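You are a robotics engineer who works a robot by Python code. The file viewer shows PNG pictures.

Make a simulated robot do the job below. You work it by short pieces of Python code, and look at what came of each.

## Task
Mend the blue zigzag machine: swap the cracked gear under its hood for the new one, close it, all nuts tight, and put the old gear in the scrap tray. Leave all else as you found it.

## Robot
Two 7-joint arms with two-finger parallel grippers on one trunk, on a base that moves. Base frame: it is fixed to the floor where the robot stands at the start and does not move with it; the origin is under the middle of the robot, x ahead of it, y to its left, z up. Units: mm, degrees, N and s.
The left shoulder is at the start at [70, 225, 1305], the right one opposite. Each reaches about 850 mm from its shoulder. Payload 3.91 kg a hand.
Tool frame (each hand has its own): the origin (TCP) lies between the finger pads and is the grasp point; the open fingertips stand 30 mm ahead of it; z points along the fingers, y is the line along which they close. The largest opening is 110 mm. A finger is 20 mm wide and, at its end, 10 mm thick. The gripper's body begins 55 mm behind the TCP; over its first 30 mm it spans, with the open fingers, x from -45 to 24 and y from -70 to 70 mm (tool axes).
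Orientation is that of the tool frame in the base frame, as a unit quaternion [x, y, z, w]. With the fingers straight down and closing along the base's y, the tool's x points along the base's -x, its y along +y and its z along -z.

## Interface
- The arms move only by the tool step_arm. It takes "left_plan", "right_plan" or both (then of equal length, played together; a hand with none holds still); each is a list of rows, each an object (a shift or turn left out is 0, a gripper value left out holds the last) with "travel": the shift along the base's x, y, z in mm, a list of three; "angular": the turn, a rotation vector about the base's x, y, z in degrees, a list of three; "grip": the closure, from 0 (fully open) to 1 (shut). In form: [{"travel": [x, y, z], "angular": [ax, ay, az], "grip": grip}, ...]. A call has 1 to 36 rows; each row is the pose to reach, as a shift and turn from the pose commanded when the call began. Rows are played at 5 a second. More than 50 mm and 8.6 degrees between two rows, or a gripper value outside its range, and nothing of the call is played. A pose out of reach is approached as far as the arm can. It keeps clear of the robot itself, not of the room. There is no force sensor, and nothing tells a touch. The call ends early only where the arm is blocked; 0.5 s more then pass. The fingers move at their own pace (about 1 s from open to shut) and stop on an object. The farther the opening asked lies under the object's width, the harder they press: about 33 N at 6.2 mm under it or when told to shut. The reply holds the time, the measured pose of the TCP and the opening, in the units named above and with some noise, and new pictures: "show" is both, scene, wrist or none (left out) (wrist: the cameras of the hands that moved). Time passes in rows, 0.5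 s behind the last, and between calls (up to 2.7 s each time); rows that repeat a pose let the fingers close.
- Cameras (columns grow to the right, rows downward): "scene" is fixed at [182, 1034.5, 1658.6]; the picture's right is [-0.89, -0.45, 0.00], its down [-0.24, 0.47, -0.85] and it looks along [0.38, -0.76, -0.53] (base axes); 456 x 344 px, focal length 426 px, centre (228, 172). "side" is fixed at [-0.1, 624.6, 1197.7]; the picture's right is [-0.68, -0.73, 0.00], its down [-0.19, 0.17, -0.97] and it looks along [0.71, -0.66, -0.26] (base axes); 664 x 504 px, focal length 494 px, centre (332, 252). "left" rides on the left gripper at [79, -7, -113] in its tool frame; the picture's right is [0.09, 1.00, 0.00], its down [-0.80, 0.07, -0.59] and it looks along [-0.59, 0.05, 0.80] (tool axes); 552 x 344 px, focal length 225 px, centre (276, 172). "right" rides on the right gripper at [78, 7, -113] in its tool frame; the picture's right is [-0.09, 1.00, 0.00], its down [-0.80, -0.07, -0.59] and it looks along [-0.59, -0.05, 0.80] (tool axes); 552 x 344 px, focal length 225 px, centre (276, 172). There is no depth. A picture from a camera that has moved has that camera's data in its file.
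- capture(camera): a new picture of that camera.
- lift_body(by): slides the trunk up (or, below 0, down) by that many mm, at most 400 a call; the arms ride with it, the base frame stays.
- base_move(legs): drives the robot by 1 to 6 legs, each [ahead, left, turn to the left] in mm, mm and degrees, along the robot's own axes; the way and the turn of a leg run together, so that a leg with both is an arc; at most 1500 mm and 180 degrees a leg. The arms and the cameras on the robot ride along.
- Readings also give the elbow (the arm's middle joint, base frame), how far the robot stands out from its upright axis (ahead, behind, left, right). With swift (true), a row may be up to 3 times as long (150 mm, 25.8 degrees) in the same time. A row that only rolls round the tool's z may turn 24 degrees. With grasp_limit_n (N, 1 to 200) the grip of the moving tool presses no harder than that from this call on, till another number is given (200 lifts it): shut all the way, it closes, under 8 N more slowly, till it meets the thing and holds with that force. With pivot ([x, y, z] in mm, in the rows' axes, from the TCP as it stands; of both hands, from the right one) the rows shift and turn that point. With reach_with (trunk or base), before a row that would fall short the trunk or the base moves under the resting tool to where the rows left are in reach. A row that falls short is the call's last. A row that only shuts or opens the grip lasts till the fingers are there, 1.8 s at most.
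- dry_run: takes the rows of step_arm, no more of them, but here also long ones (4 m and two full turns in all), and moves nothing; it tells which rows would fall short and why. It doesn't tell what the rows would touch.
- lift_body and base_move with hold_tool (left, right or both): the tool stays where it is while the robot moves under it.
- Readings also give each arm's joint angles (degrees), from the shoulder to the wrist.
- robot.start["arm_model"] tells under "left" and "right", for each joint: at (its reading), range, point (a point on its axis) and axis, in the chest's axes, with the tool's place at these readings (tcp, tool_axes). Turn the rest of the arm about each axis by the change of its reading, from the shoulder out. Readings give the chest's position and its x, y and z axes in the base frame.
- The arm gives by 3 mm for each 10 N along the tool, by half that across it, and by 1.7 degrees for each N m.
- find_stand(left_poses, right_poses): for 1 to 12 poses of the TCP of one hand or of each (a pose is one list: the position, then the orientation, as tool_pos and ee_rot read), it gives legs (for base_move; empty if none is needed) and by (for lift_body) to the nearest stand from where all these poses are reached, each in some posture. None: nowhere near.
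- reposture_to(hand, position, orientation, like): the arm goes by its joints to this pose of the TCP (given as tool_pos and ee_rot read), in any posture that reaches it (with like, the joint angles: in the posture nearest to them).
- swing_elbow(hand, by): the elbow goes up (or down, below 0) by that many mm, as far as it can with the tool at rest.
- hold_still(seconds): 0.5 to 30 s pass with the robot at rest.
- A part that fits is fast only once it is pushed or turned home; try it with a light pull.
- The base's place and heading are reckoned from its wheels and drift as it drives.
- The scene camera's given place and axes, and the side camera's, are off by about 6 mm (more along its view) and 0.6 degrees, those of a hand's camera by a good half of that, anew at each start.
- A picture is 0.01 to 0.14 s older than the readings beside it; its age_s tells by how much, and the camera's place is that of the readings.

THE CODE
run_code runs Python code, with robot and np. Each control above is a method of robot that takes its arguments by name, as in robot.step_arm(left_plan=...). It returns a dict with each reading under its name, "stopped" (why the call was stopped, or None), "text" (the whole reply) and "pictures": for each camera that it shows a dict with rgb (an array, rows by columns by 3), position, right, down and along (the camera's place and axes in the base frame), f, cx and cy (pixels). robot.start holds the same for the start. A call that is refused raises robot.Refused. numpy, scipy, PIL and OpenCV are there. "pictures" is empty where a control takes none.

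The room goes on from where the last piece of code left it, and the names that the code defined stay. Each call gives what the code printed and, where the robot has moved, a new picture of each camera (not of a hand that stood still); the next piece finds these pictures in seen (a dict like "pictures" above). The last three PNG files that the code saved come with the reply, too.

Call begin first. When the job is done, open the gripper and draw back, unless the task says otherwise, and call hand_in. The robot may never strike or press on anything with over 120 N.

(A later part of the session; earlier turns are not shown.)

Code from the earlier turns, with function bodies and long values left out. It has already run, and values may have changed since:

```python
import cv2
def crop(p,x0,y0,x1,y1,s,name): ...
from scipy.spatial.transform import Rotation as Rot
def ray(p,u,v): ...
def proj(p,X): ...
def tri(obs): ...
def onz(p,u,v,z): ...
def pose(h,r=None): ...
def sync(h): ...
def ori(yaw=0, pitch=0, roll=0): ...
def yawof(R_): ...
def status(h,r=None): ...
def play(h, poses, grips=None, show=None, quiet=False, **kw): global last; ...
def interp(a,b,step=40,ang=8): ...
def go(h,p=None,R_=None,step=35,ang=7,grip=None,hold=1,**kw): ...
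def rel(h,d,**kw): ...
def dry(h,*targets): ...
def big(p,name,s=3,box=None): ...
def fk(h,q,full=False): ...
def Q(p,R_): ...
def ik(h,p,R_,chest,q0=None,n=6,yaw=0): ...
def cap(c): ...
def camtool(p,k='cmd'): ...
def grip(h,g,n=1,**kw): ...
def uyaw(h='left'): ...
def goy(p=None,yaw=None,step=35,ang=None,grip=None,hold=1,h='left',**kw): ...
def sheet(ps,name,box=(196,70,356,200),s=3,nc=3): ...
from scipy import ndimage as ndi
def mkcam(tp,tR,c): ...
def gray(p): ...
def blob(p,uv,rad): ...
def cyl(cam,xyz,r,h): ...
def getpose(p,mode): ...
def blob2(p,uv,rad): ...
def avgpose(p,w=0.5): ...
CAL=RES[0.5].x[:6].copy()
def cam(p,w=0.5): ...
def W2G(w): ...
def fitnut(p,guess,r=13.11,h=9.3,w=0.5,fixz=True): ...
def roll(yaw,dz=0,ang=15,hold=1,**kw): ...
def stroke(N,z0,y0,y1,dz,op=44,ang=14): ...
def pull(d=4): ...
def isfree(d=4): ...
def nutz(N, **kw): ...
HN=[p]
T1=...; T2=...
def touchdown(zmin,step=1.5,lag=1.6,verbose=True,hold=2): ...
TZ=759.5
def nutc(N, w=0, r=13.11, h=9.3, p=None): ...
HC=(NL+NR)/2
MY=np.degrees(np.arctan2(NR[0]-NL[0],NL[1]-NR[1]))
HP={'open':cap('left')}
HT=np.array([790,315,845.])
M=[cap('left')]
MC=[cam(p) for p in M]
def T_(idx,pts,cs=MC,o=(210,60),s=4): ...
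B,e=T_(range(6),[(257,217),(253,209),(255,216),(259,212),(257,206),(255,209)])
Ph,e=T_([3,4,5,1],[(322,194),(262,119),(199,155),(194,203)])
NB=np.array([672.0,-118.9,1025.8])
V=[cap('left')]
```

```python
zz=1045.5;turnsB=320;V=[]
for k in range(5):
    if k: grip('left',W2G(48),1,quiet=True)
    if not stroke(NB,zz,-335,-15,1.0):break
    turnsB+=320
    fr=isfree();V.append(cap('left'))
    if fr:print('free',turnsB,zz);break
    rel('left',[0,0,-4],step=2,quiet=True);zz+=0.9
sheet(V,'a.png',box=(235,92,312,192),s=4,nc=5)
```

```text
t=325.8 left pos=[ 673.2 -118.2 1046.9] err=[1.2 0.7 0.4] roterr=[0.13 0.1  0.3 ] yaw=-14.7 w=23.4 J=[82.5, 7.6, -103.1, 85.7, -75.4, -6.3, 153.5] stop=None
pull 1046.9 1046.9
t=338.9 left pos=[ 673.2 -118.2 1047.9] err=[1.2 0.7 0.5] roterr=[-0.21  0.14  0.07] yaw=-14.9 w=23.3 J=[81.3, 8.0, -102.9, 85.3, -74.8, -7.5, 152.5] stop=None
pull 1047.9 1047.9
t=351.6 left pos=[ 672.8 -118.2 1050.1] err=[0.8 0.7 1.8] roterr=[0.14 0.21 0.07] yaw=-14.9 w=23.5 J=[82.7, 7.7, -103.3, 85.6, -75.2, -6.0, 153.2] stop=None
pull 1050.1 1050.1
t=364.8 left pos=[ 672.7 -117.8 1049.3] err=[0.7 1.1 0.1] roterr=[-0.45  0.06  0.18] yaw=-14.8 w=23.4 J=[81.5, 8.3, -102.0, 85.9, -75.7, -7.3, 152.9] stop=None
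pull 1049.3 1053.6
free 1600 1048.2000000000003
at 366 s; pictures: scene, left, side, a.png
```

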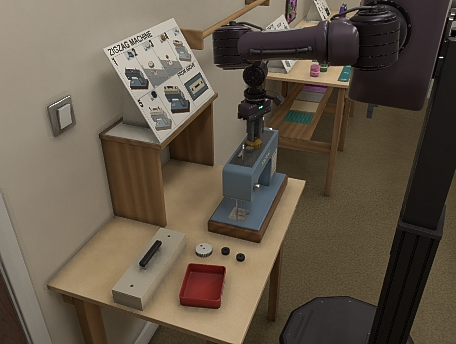

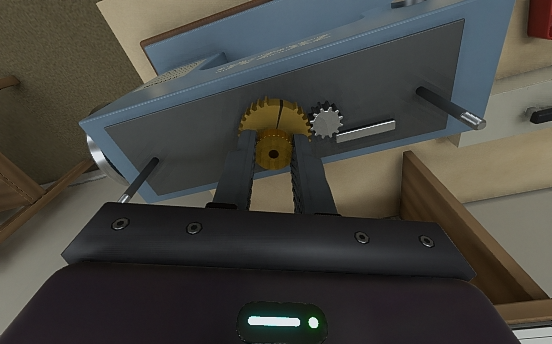

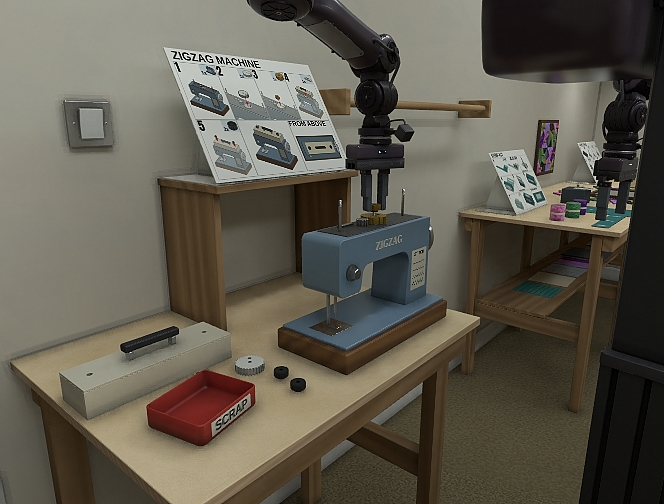

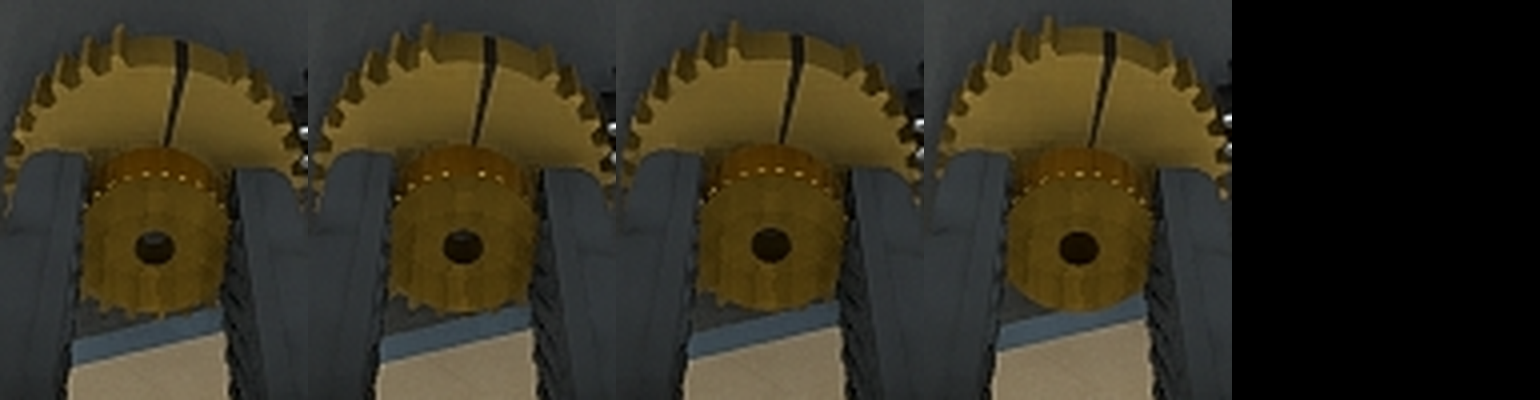

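```python
print(onz(cam(T1),100+320/3,0,TZ),onz(cam(T1),100,41.3,TZ),onz(cam(T2),100+228/3,0,TZ))
rel('left',[0,0,12],step=3,hold=1,quiet=True);goy([NB[0],NB[1],1093],step=12,hold=2)
p=cap('left');HN.append(p);big(p,'a.png',7,(215,70,332,182))
```

```text
[495.51 110.83 759.5 ] [508.46  -0.61 759.5 ] [496.17 108.47 759.5 ]
t=368.2 left pos=[ 673.4 -117.9 1092.2] err=[ 1.4  1.  -0.8] roterr=[-0.41  0.4   0.18] yaw=-14.8 w=23.4 J=[87.7, 9.1, -101.1, 90.0, -78.0, -2.1, 156.3] stop=None
at 368 s; pictures: scene, left, side, a.png
```

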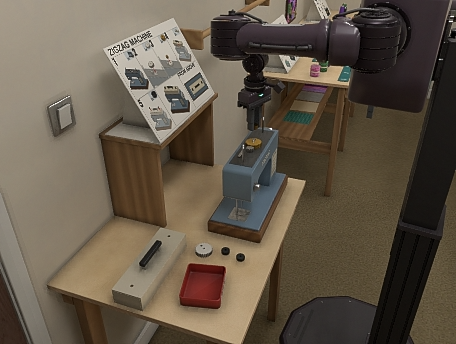

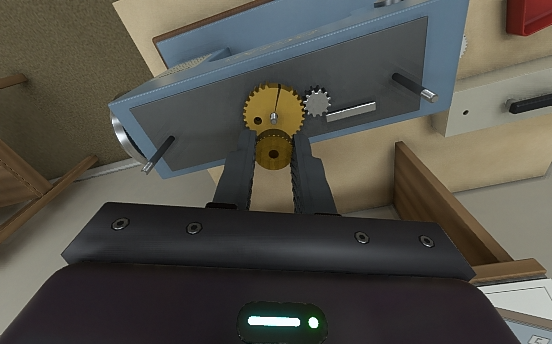

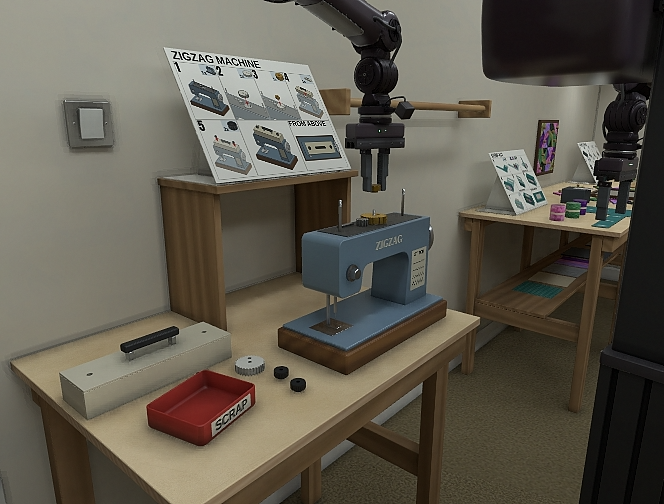

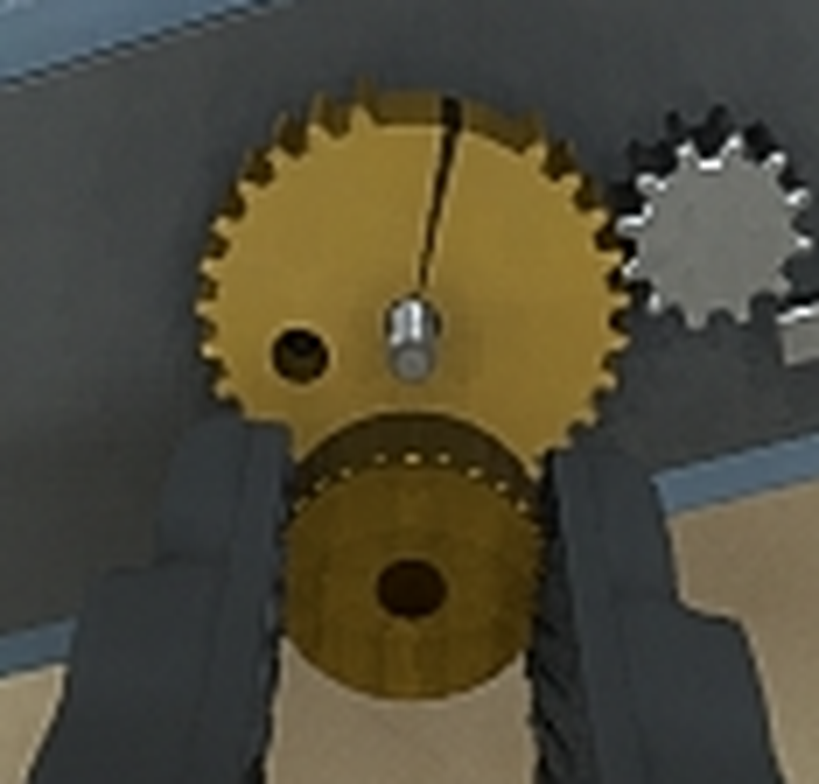

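```python
ok=goy([670,-110,1125],-25,hold=0,quiet=True) and goy([630,160,1125],-25,hold=0,quiet=True) and goy([540,160,900],-15,hold=0) and goy([540,160,799],-15,step=20,hold=2)
if ok:
    lg=touchdown(788)
    zc=lg[-1][0]+1.5
    if 790<zc<796:
        SB=np.array([540,160,zc]);goy(SB,hold=1,quiet=True);grip('left',W2G(50),1)
        goy([540,160,835],step=12,hold=2,quiet=True);p=cap('left');big(p,'a.png',7,(215,70,332,182))
        # look at the new gear from several rolls
        goy([700,175,850],-15,hold=3,grip=W2G(90));NG=[cap('left')]
        goy(None,-60,hold=3);NG.append(cap('left'))
        goy(None,-105,hold=3);NG.append(cap('left'))
        sheet(NG,'b.png',box=(230,75,320,165),s=6,nc=3)
```

```text
t=373.0 left pos=[541.7 160.1 900.5] err=[1.7 0.1 0.5] roterr=[-0.07  0.36  0.05] yaw=-14.9 w=23.4 J=[67.8, 56.4, -122.6, 108.3, -42.9, -25.6, 119.3] stop=None
t=374.6 left pos=[541.5 161.2 797.4] err=[ 1.5  1.2 -1.6] roterr=[-0.17  0.48 -0.06] yaw=-15.1 w=23.4 J=[55.3, 44.4, -123.8, 87.5, -30.0, -21.5, 113.8] stop=None
[(np.float64(797.5), np.float64(797.0)), (np.float64(796.0), np.float64(795.6)), (np.float64(794.5), np.float64(794.2)), (np.float64(793.0), np.float64(793.2)), (np.float64(791.5), np.float64(791.3)), (np.float64(790.0), np.float64(791.2)), (np.float64(788.5), np.float64(791.2))]
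at 380 s; pictures: scene, left, side
```

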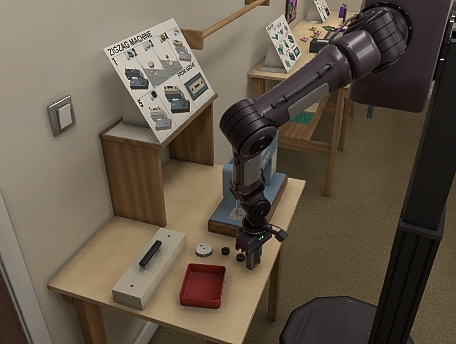

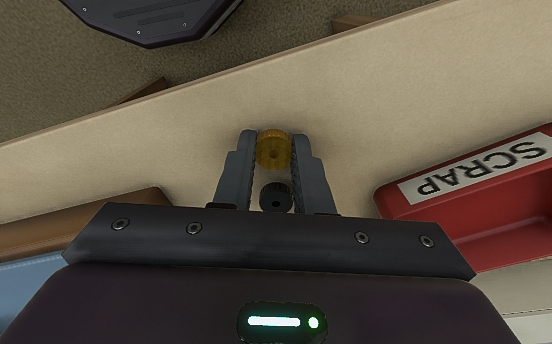

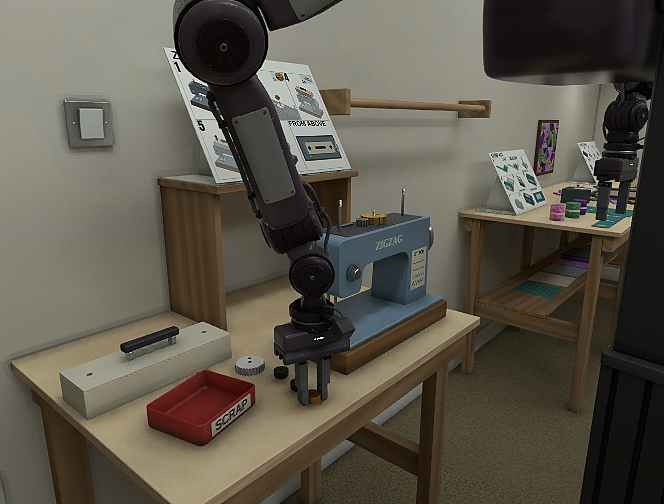

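```python
SB=np.array([540,160,791.3]);goy(SB,hold=1,quiet=True);grip('left',W2G(50),1)
goy([540,160,845],step=12,hold=2,quiet=True);p=cap('left');big(p,'a.png',7,(215,70,332,182))
goy([690,175,880],-15,hold=0,quiet=True)
goy([700,175,865],-15,hold=3,grip=W2G(90));NG=[cap('left')]
goy(None,-60,hold=3);NG.append(cap('left'))
goy(None,-105,hold=3);NG.append(cap('left'))
sheet(NG,'b.png',box=(230,70,320,160),s=6,nc=3)
```

```text
t=380.8 left pos=[540.  161.1 790.8] err=[ 0.   1.1 -0.5] roterr=[ 0.06  0.45 -0.06] yaw=-15.1 w=50.4 J=[54.1, 43.4, -123.4, 85.8, -29.4, -21.3, 113.5] stop=None
t=385.2 left pos=[700.7 175.7 866.3] err=[0.7 0.7 1.3] roterr=[-0.42  0.29 -0.17] yaw=-15.2 w=90.1 J=[67.8, 38.4, -117.6, 72.7, -45.4, -4.8, 111.6] stop=None
t=386.8 left pos=[700.2 175.9 864.3] err=[ 0.2  0.9 -0.7] roterr=[0.07 0.36 0.1 ] yaw=-59.9 w=90.1 J=[70.4, 36.9, -122.5, 73.0, -43.5, -3.2, 69.8] stop=None
t=388.0 left pos=[699.9 176.4 864.4] err=[-0.1  1.4 -0.6] roterr=[0.06 0.48 0.05] yaw=-105.0 w=90.1 J=[71.5, 36.5, -124.3, 73.4, -42.9, -2.5, 25.6] stop=None
at 388 s; pictures: scene, left, side, a.png, b.png
```

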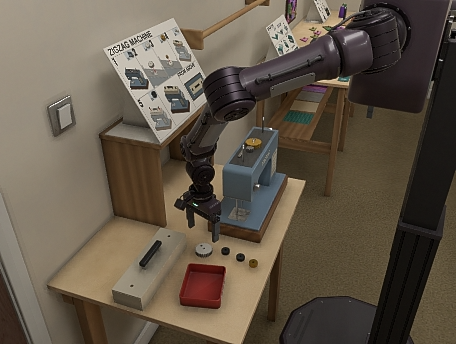

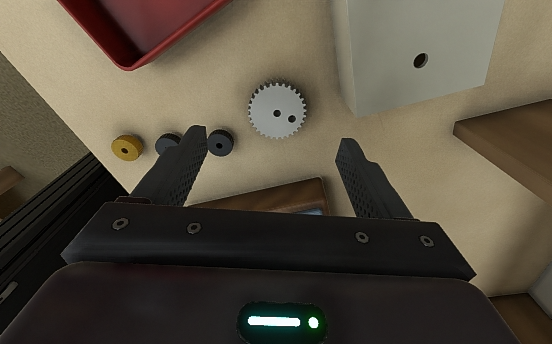

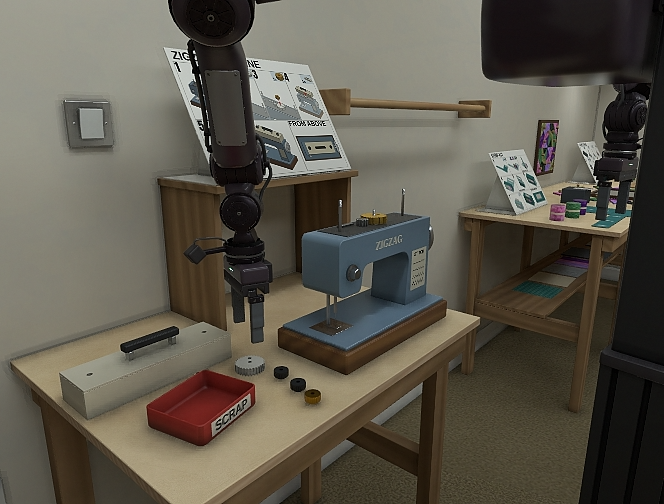

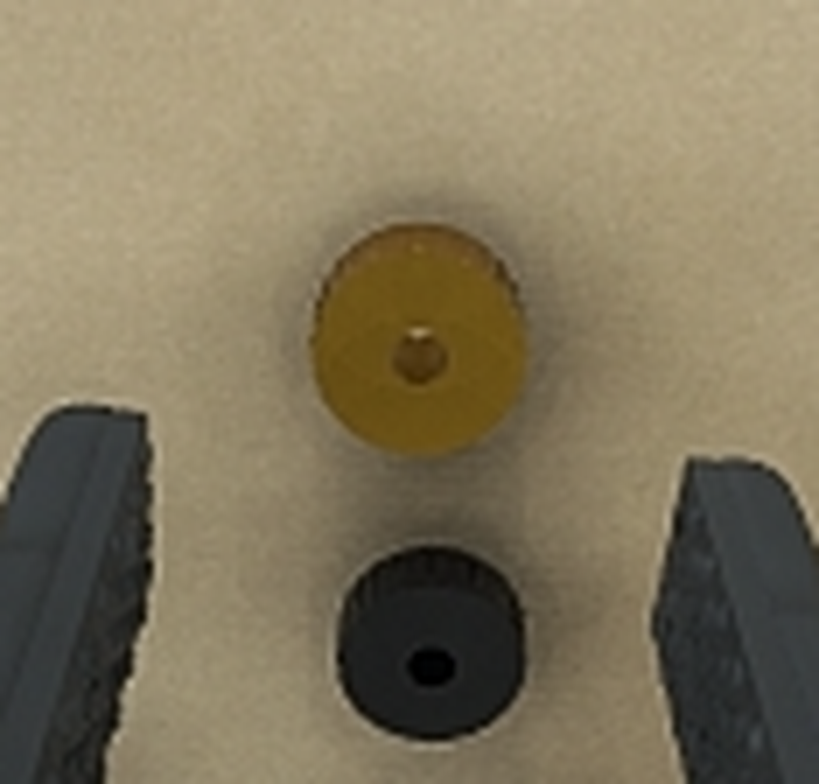

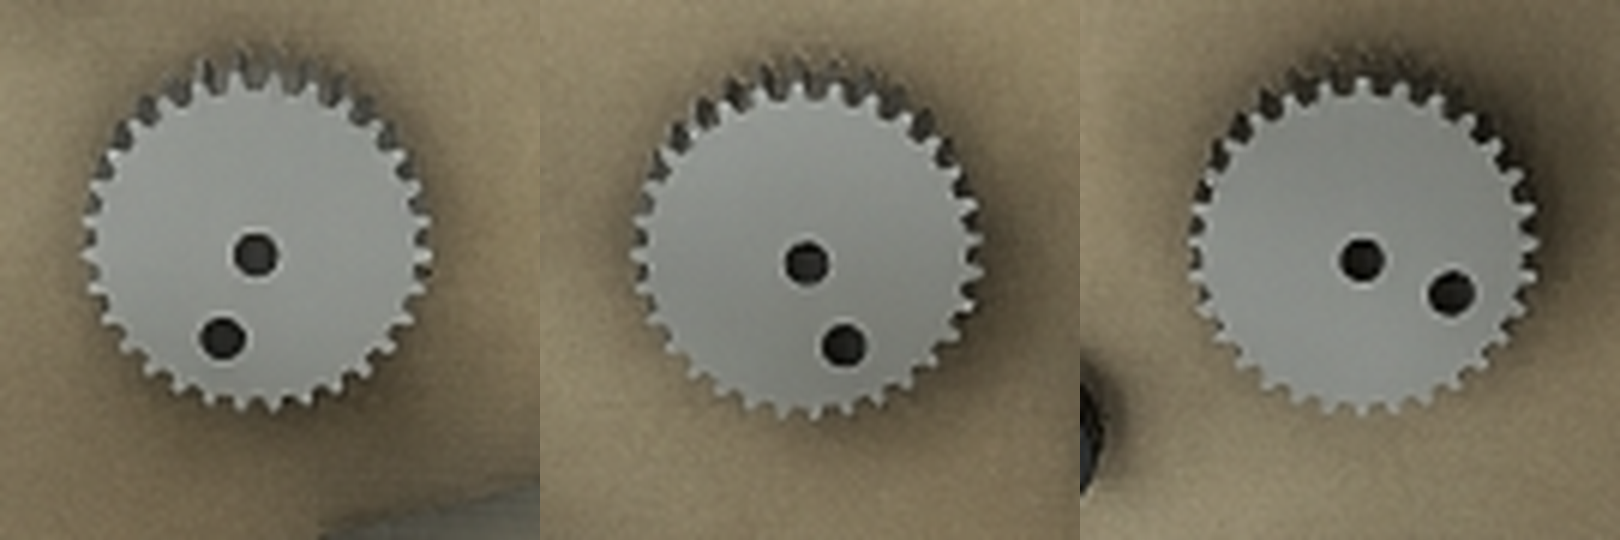

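```python
NGC=[cam(p) for p in NG]
G0,e=T_(range(3),[(255,255),(266,263),(282,260)],NGC,(230,70),6);print(G0,e)
G1,e=T_(range(3),[(223,339),(304,346),(371,293)],NGC,(230,70),6);print(G1,e,np.linalg.norm((G1-G0)[:2]),np.degrees(np.arctan2((G1-G0)[1],(G1-G0)[0])))
GY=MY-90
ok=goy([690,170,1000],GY,hold=0,quiet=True) and goy([670,140,1125],GY,hold=0,quiet=True) and goy([NB[0],NB[1],1125],GY,hold=0,quiet=True,grip=W2G(76)) and goy([NB[0],NB[1],1070],GY,step=15,hold=3)
OG={'70':cap('left')}
goy([NB[0],NB[1],1032.5],GY,step=8,hold=3);OG['open']=cap('left')
sheet([OG['70'],OG['open']],'a.png',box=(210,85,340,205),s=6,nc=2)
```

```text
[701.71 173.17 772.01] [[-0.0, -0.0], [0.0, 0.2], [-0.1, -0.2]]
[714.52 165.61 772.27] [[-0.1, 0.0], [0.1, 0.1], [-0.1, -0.1]] 14.876406661439278 -30.548651240607235
t=395.1 left pos=[ 674.2 -119.3 1070.4] err=[ 2.2 -0.4  0.4] roterr=[0.14 0.33 0.08] yaw=-83.4 w=76.2 J=[94.6, 4.7, -114.8, 89.7, -65.5, 5.0, 91.8] stop=None
t=397.3 left pos=[ 672.6 -119.4 1032.6] err=[ 0.6 -0.5  0.1] roterr=[0.14 0.33 0.08] yaw=-83.4 w=76.2 J=[90.2, 3.2, -117.3, 86.0, -62.7, 2.3, 90.0] stop=None
at 397 s; pictures: scene, left, side, a.png
```

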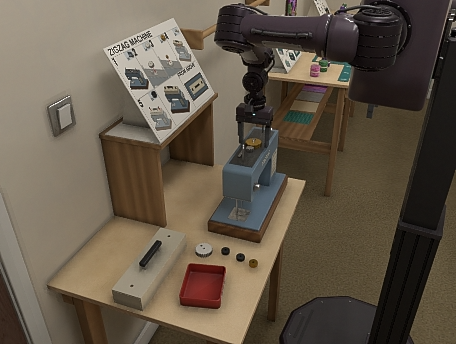

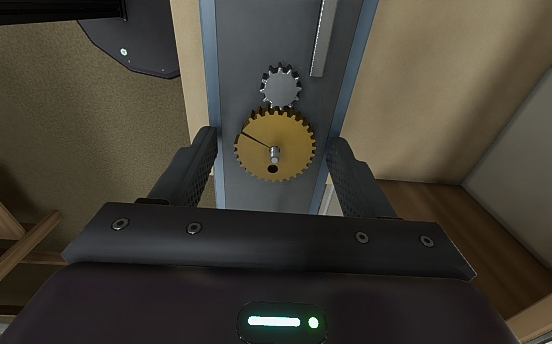

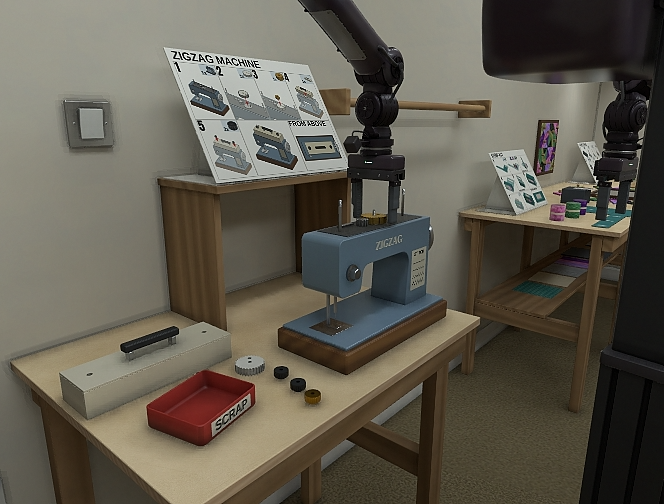

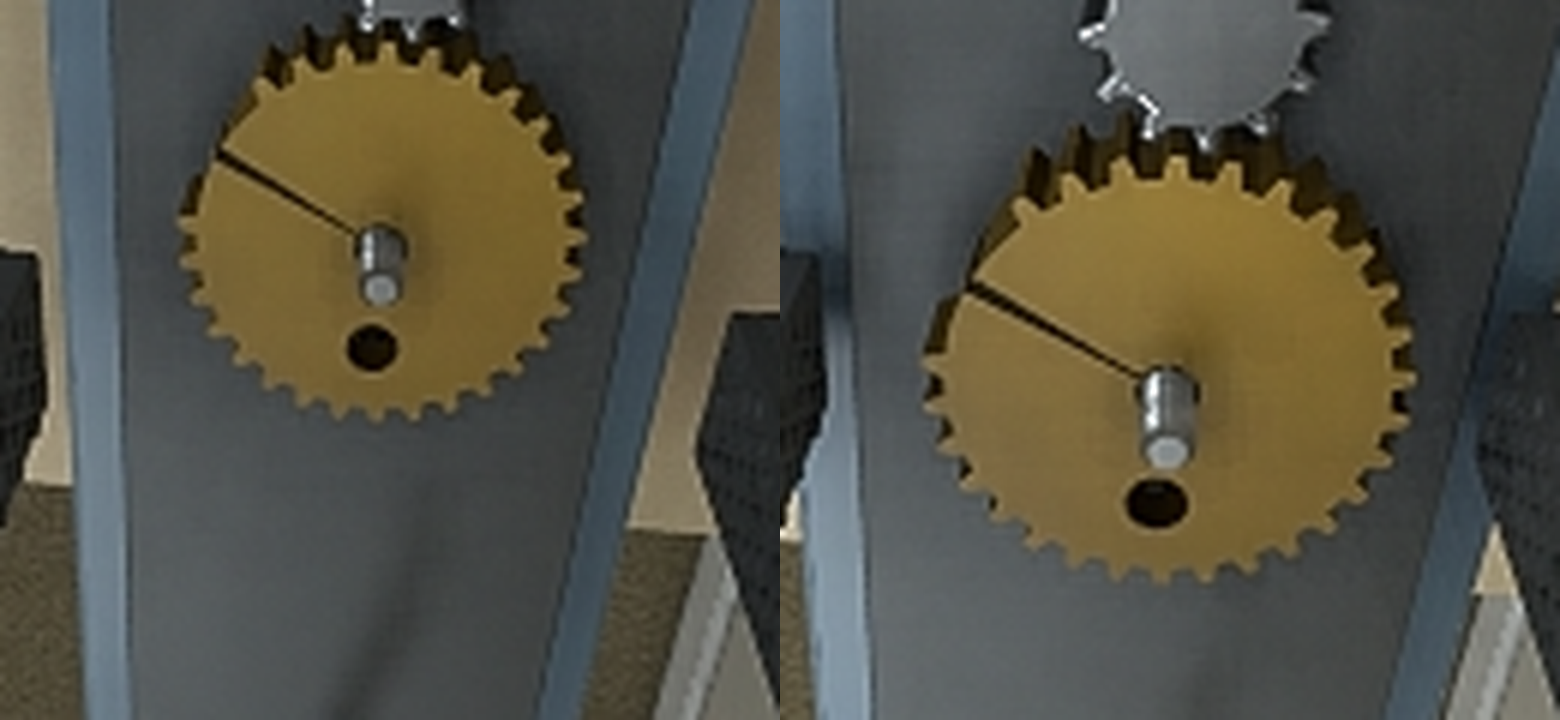

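```python
GG=np.array([NB[0]+0.7,NB[1]+0.1,1032.5])
goy(GG,GY,hold=2);OG['open2']=cap('left')
grip('left',1,2,grasp_limit_n=25);OG[0]=cap('left')
for dz in(4,10,20,32,50,90):
    if not goy(GG+[0,0,dz],step=3 if dz<35 else 10,hold=3):break
    OG[dz]=cap('left')
sheet([OG[k] for k in('open2',0,4,10,20,32,50,90)],'a.png',box=(224,55,324,195),s=4,nc=4)
```

```text
t=398.0 left pos=[ 672.3 -119.6 1032.8] err=[-0.4 -0.8  0.3] roterr=[0.14 0.33 0.08] yaw=-83.4 w=76.2 J=[90.3, 3.4, -117.3, 86.1, -62.8, 2.3, 90.0] stop=None
t=399.8 left pos=[ 672.5 -119.5 1032.8] err=[-0.2 -0.7  0.3] roterr=[0.05 0.57 0.  ] yaw=-83.4 w=48.0 J=[90.2, 3.4, -117.2, 86.0, -62.8, 2.4, 89.8] stop=None
t=400.9 left pos=[ 673.3 -120.  1035.5] err=[ 0.6 -1.2 -1. ] roterr=[-0.03  0.49  0.  ] yaw=-83.4 w=48.0 J=[90.6, 3.7, -116.9, 86.3, -63.1, 2.7, 89.8] stop=None
t=402.0 left pos=[ 673.3 -119.2 1041.8] err=[ 0.6 -0.4 -0.7] roterr=[-0.03  0.49  0.  ] yaw=-83.4 w=48.0 J=[91.2, 3.9, -116.4, 86.9, -63.7, 3.0, 90.0] stop=None
t=403.5 left pos=[ 672.7 -117.6 1052.1] err=[ 0.   1.2 -0.4] roterr=[-0.03  0.49  0.  ] yaw=-83.4 w=48.0 J=[92.1, 4.6, -115.5, 88.2, -64.6, 3.2, 90.6] stop=None
t=405.0 left pos=[ 673.5 -118.3 1065. ] err=[0.8 0.5 0.5] roterr=[-0.03  0.49  0.  ] yaw=-83.4 w=48.0 J=[94.4, 4.5, -115.8, 89.4, -64.5, 5.0, 91.7] stop=None
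t=406.2 left pos=[ 672.9 -118.6 1083.3] err=[0.2 0.2 0.8] roterr=[-0.03  0.49  0.  ] yaw=-83.4 w=48.0 J=[96.1, 5.4, -114.2, 90.9, -66.2, 6.1, 92.3] stop=None
t=407.7 left pos=[ 673.8 -119.  1122.4] err=[ 1.1 -0.2 -0.1] roterr=[-0.03  0.49  0.  ] yaw=-83.4 w=48.0 J=[99.8, 6.9, -110.6, 93.7, -69.9, 8.9, 93.3] stop=None
at 408 s; pictures: scene, left, side, a.png
```

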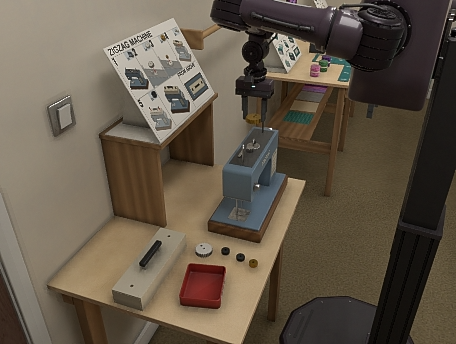

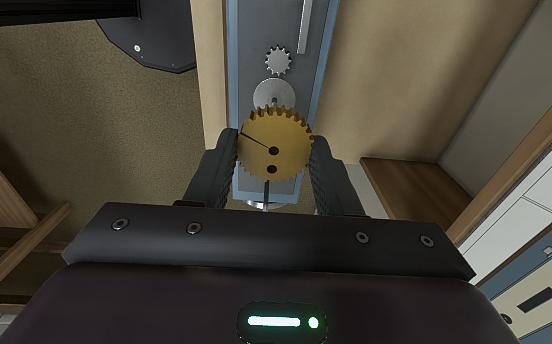

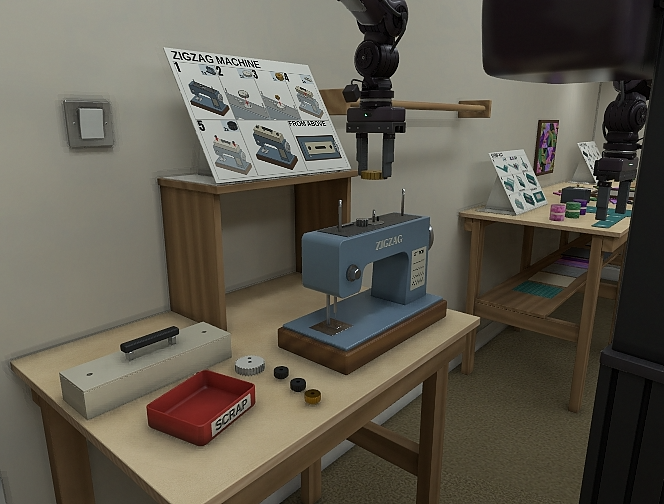

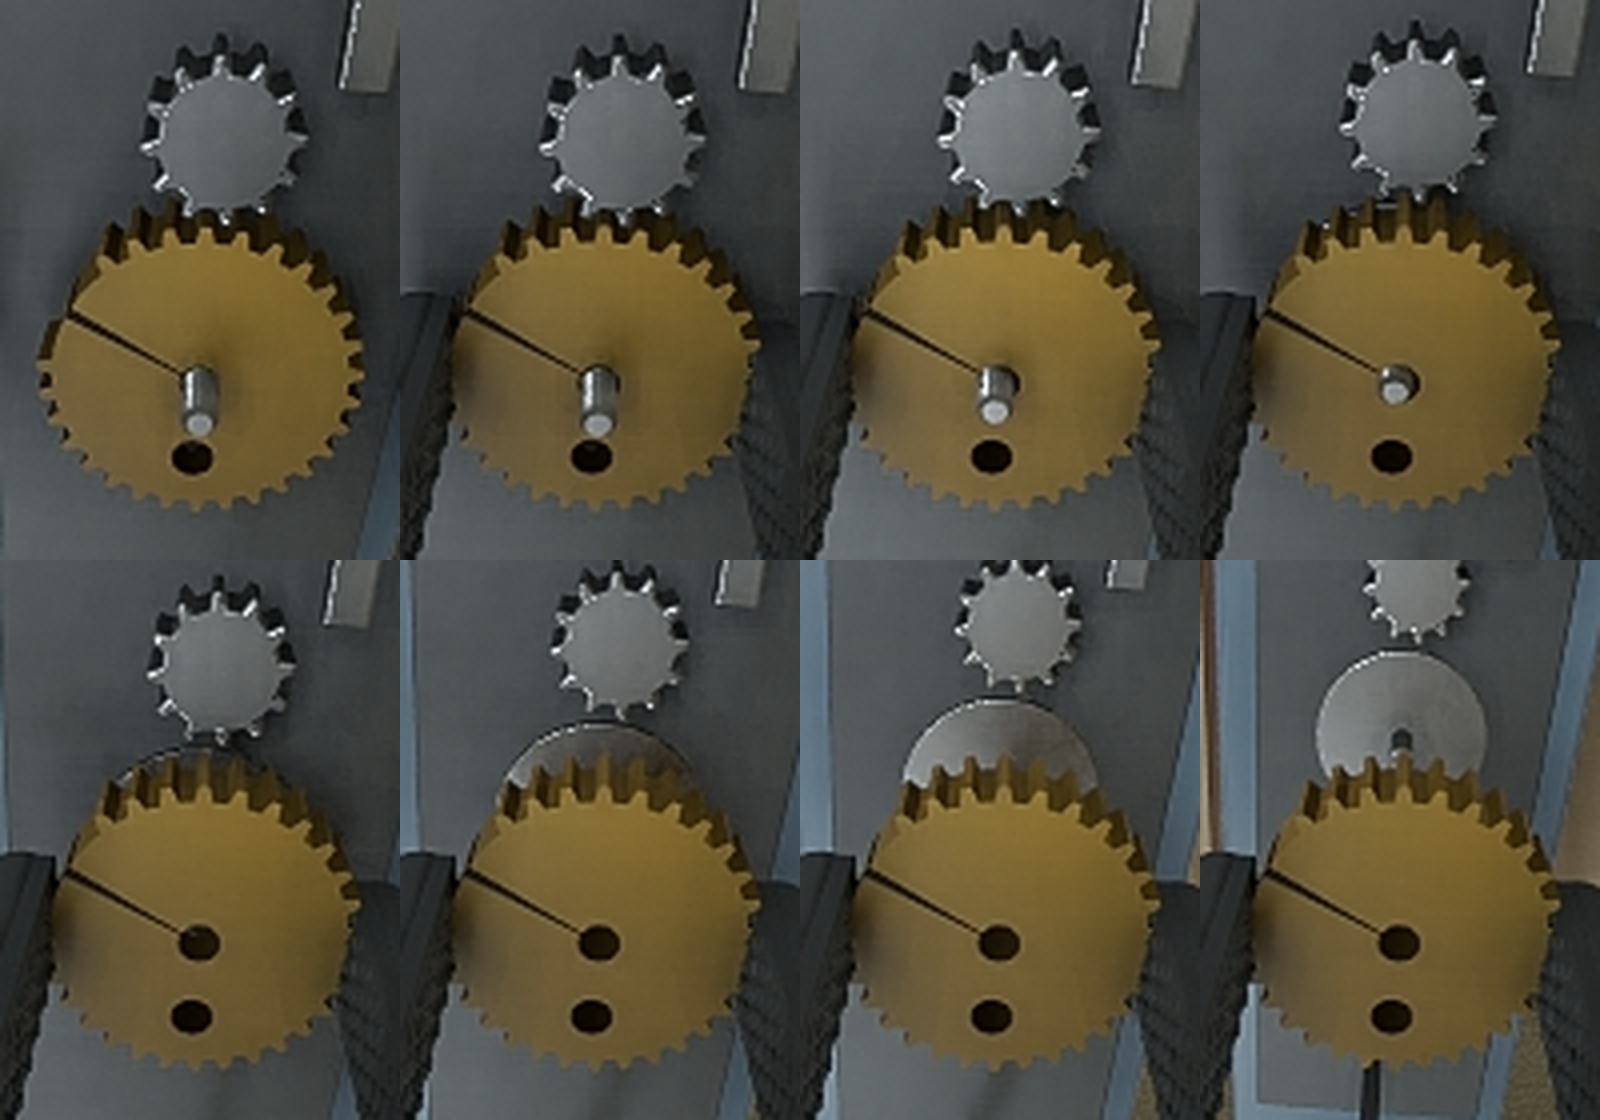

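```python
c1=cam(T1);c2=cam(T2)
print(tri([(c1,100+775/3,300/3),(c2,100+858/3,412/3)]))
cs=[onz(c1,100+u/3,v/3,795) for u,v in((770,297),(1226,88),(1216,398),(843,535))];print(np.array(cs));TC=np.mean(cs,0);print(TC)
goy([GG[0]+8,GG[1]-55,1125],GY,hold=2,quiet=True);SH=[cap('left')]
big(SH[0],'a.png',8,(225,15,335,125))
ok=goy([650,160,1135],-40,hold=0,quiet=True) and goy([TC[0],TC[1],960],-15,hold=0,quiet=True) and goy([TC[0],TC[1],845],-15,step=20,hold=2)
```

```text
(array([592.5 , 232.42, 798.96]), [[-1.1, 0.9], [1.7, -1.1]])
[[592.15 233.05 795.  ]
 [555.6  350.07 795.  ]
 [653.33 386.04 795.  ]
 [693.55 265.6  795.  ]]
[623.66 308.69 795.  ]
t=415.9 left pos=[625.3 308.1 845.8] err=[ 1.64 -0.59  0.8 ] roterr=[0.01 0.11 0.18] yaw=-14.8 w=48.0 J=[63.4, 56.6, -120.4, 77.1, -35.7, -3.9, 98.1] stop=None
at 416 s; pictures: scene, left, side, a.png
```

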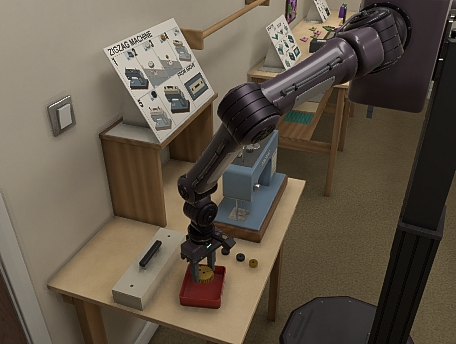

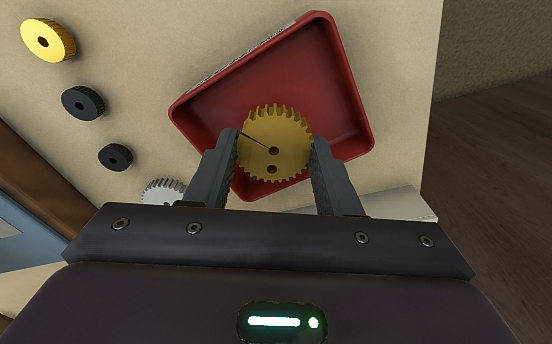

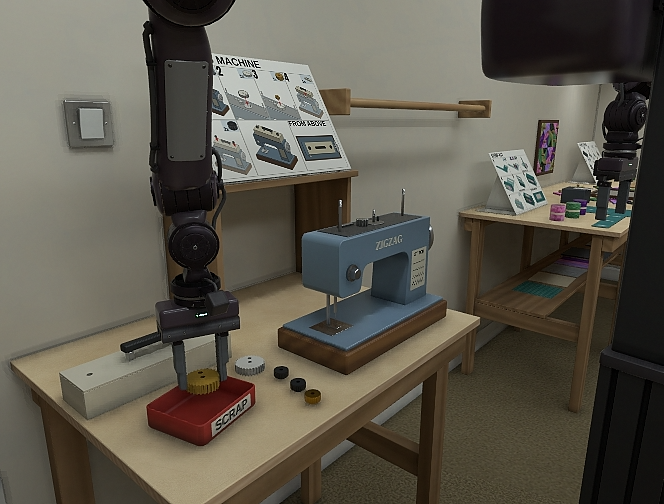

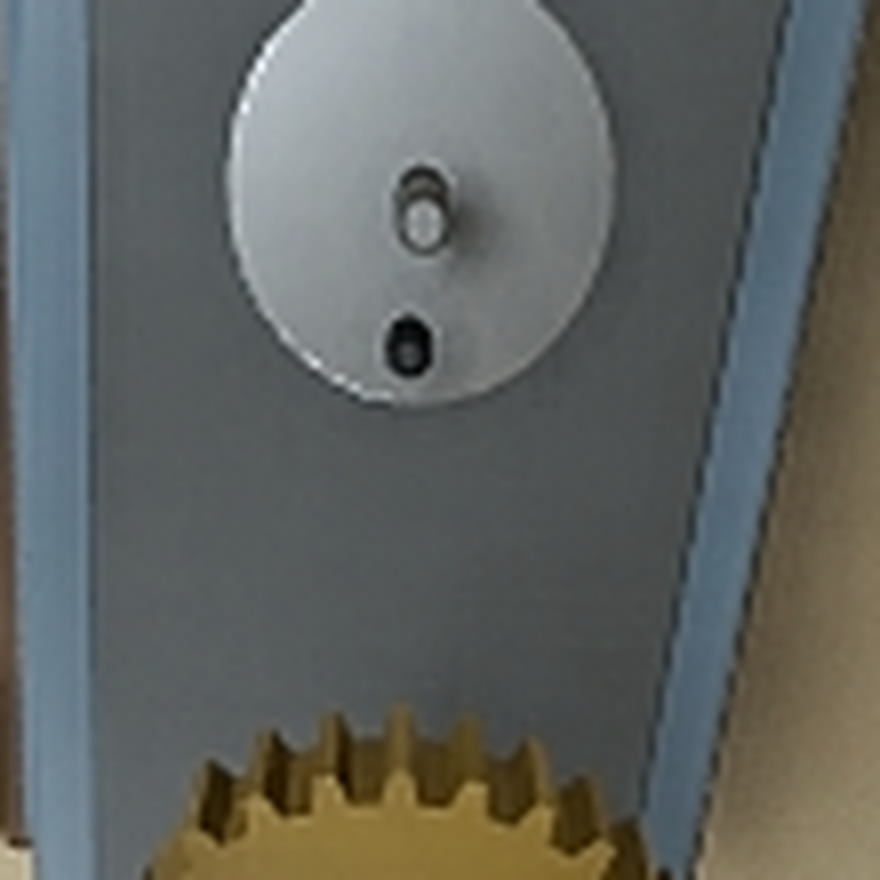

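```python
goy([TC[0],TC[1],804],-15,step=10,hold=2)
lg=touchdown(791)
zc=lg[-1][1]
if abs(lg[-1][1]-lg[-2][1])<0.5:
    goy([TC[0],TC[1],zc-0.3],hold=1,quiet=True);grip('left',W2G(64),1)
    goy([TC[0],TC[1],880],step=12,hold=1,quiet=True);big(cap('left'),'b.png',4,(150,0,400,200))
    gy=GY+(-30.55-(MY-90));print(gy)
    goy([G0[0],G0[1],880],gy,hold=0,quiet=True,grip=W2G(76));goy([G0[0],G0[1],825],gy,step=15,hold=3)
    NG.append(cap('left'));big(NG[-1],'a.png',7,(215,80,332,192))
```

```text
t=417.5 left pos=[624.8 307.5 805. ] err=[ 1.14 -1.19  1.  ] roterr=[0.01 0.11 0.18] yaw=-14.8 w=48.0 J=[56.9, 50.3, -119.6, 67.3, -31.5, -1.1, 97.7] stop=None
[(np.float64(802.5), np.float64(802.9)), (np.float64(801.0), np.float64(801.8)), (np.float64(799.5), np.float64(799.7)), (np.float64(798.0), np.float64(799.7)), (np.float64(796.5), np.float64(799.2)), (np.float64(795.0), np.float64(799.1))]
t=423.8 left pos=[626.1 309.7 798.6] err=[ 2.44  1.01 -0.2 ] roterr=[0.03 0.23 0.05] yaw=-14.9 w=64.2 J=[55.9, 49.4, -119.3, 65.4, -31.1, -0.5, 97.3] stop=None
-30.549999999999997
t=428.8 left pos=[703.1 172.  824.2] err=[ 1.39 -1.17 -0.8 ] roterr=[0.   0.   0.28] yaw=-30.3 w=76.1 J=[62.0, 32.6, -117.3, 62.5, -42.0, -3.5, 94.3] stop=None
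at 429 s; pictures: scene, left, side, b.png, a.png
```

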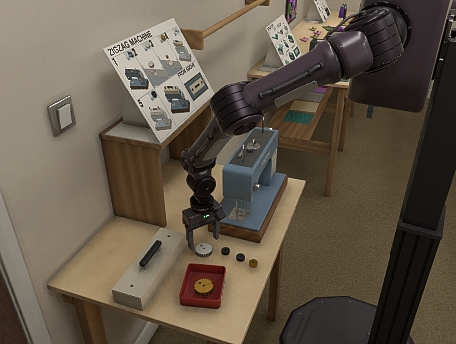

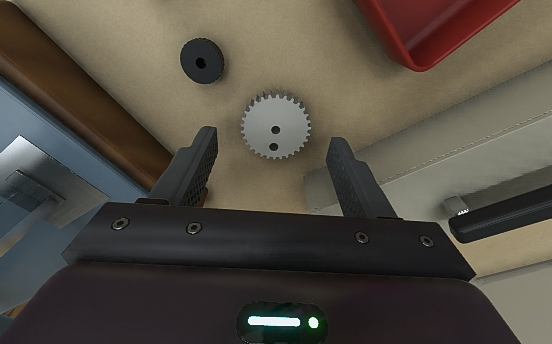

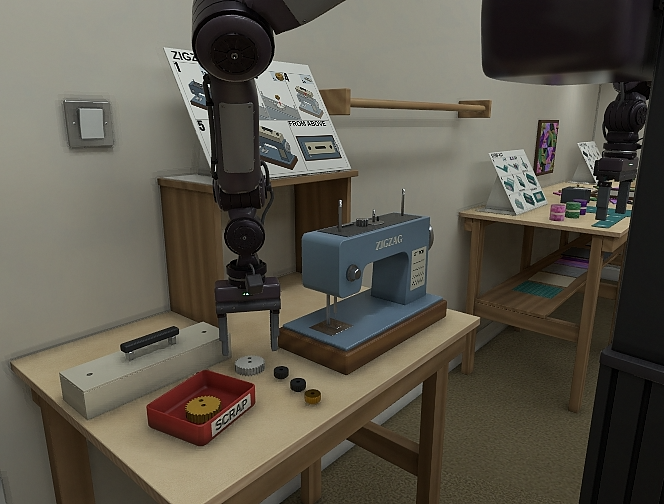

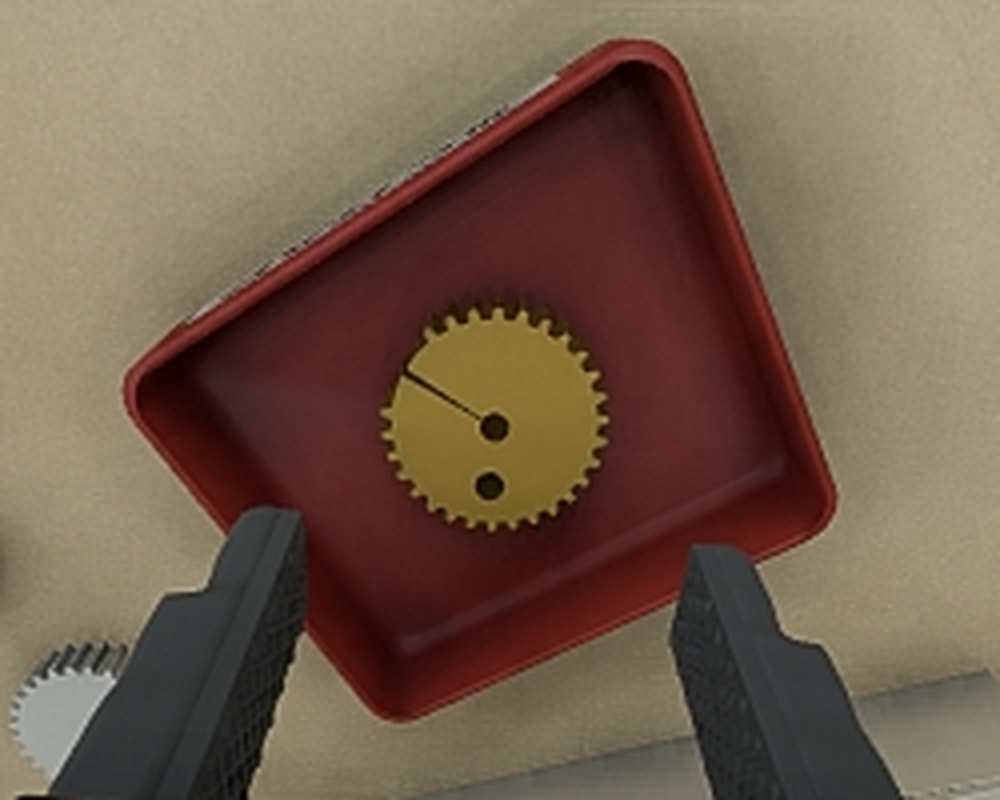

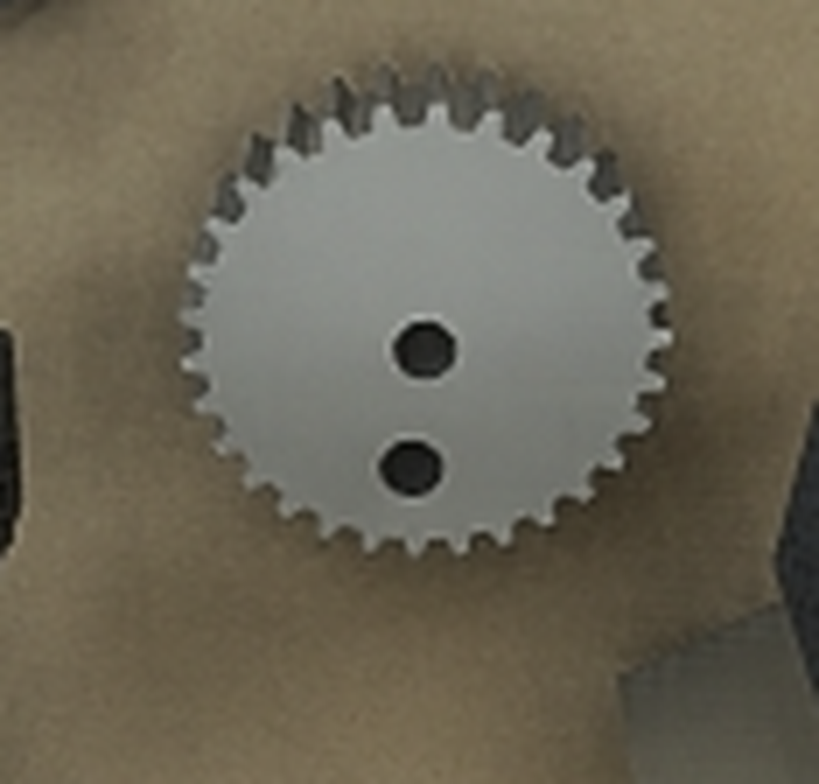

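```python
def hole(p,uv,rad=7):
    g=np.asarray(p['rgb']).astype(float)[:,:,0]*0.5+np.asarray(p['rgb']).astype(float)[:,:,1]*0.5
    for it in range(2):
        x0=int(round(uv[0]-rad));y0=int(round(uv[1]-rad));s=8
        c=cv2.resize(g[y0:y0+2*rad,x0:x0+2*rad],None,fx=s,fy=s,interpolation=cv2.INTER_CUBIC)
        hi=np.percentile(c,80);lo=np.percentile(c,8);m=c<(lo+0.6*(hi-lo));lab,k=ndi.label(m)
        ids=np.bincount(lab[lab>0]);m=ndi.binary_fill_holes(lab==ids.argmax())
        cy,cx=ndi.center_of_mass(m);uv=np.array([x0+(cx+.5)/s,y0+(cy+.5)/s])
    return uv,round(2*np.sqrt(m.sum()/np.pi)/s,2)
TCAM=mkcam(np.zeros(3),Rot.identity(),CAL)
def intool(uv,zt):
    o,d=ray(TCAM,*uv);return o+d*(zt-o[2])/d[2]
def gearpose(p,zt,u0=(273.8,150.8),u1=(271.9,169.2)):
    a,da=hole(p,u0);b,db=hole(p,u1);A=intool(a,zt);B_=intool(b,zt)
    return A,np.degrees(np.arctan2((B_-A)[1],-(B_-A)[0])),np.linalg.norm(B_-A),a,b,da,db
for k in(32,50,90):print(gearpose(OG[k],21))
REF=gearpose(OG[50],21)
c=cam(NG[-1],0);a,_=hole(NG[-1],(215+425/7,80+350/7));X=onz(c,*a,773);print(X)
goy([X[0],X[1],794.2],gy,step=8,hold=3)
p=cap('left');print(gearpose(p,21));big(p,'a.png',7,(215,90,332,202))
```

```text
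(array([ 0.26,  0.04, 21.  ]), np.float64(0.08636938438181029), np.float64(14.917456305579938), array([273.76, 150.89]), array([271.92, 169.26]), np.float64(9.85), np.float64(9.48))
(array([ 0.26,  0.04, 21.  ]), np.float64(0.10467611472859338), np.float64(14.922648148704445), array([273.76, 150.89]), array([271.93, 169.26]), np.float64(9.85), np.float64(9.49))
(array([ 0.26,  0.03, 21.  ]), np.float64(0.10699534947175297), np.float64(14.930488372100651), array([273.76, 150.89]), array([271.92, 169.27]), np.float64(9.87), np.float64(9.5))
[702.01 174.57 773.  ]
t=430.3 left pos=[703.1 173.6 794.5] err=[ 1.09 -0.97  0.3 ] roterr=[0.   0.   0.28] yaw=-30.3 w=76.1 J=[58.4, 27.8, -119.1, 53.5, -38.7, 0.0, 93.3] stop=None
(array([ 1.19, -0.62, 21.  ]), np.float64(-0.6479881854338818), np.float64(14.868088805872056), array([272.89, 149.61]), array([270.82, 168.03]), np.float64(9.93), np.float64(9.6))
at 430 s; pictures: scene, left, side, a.png
```

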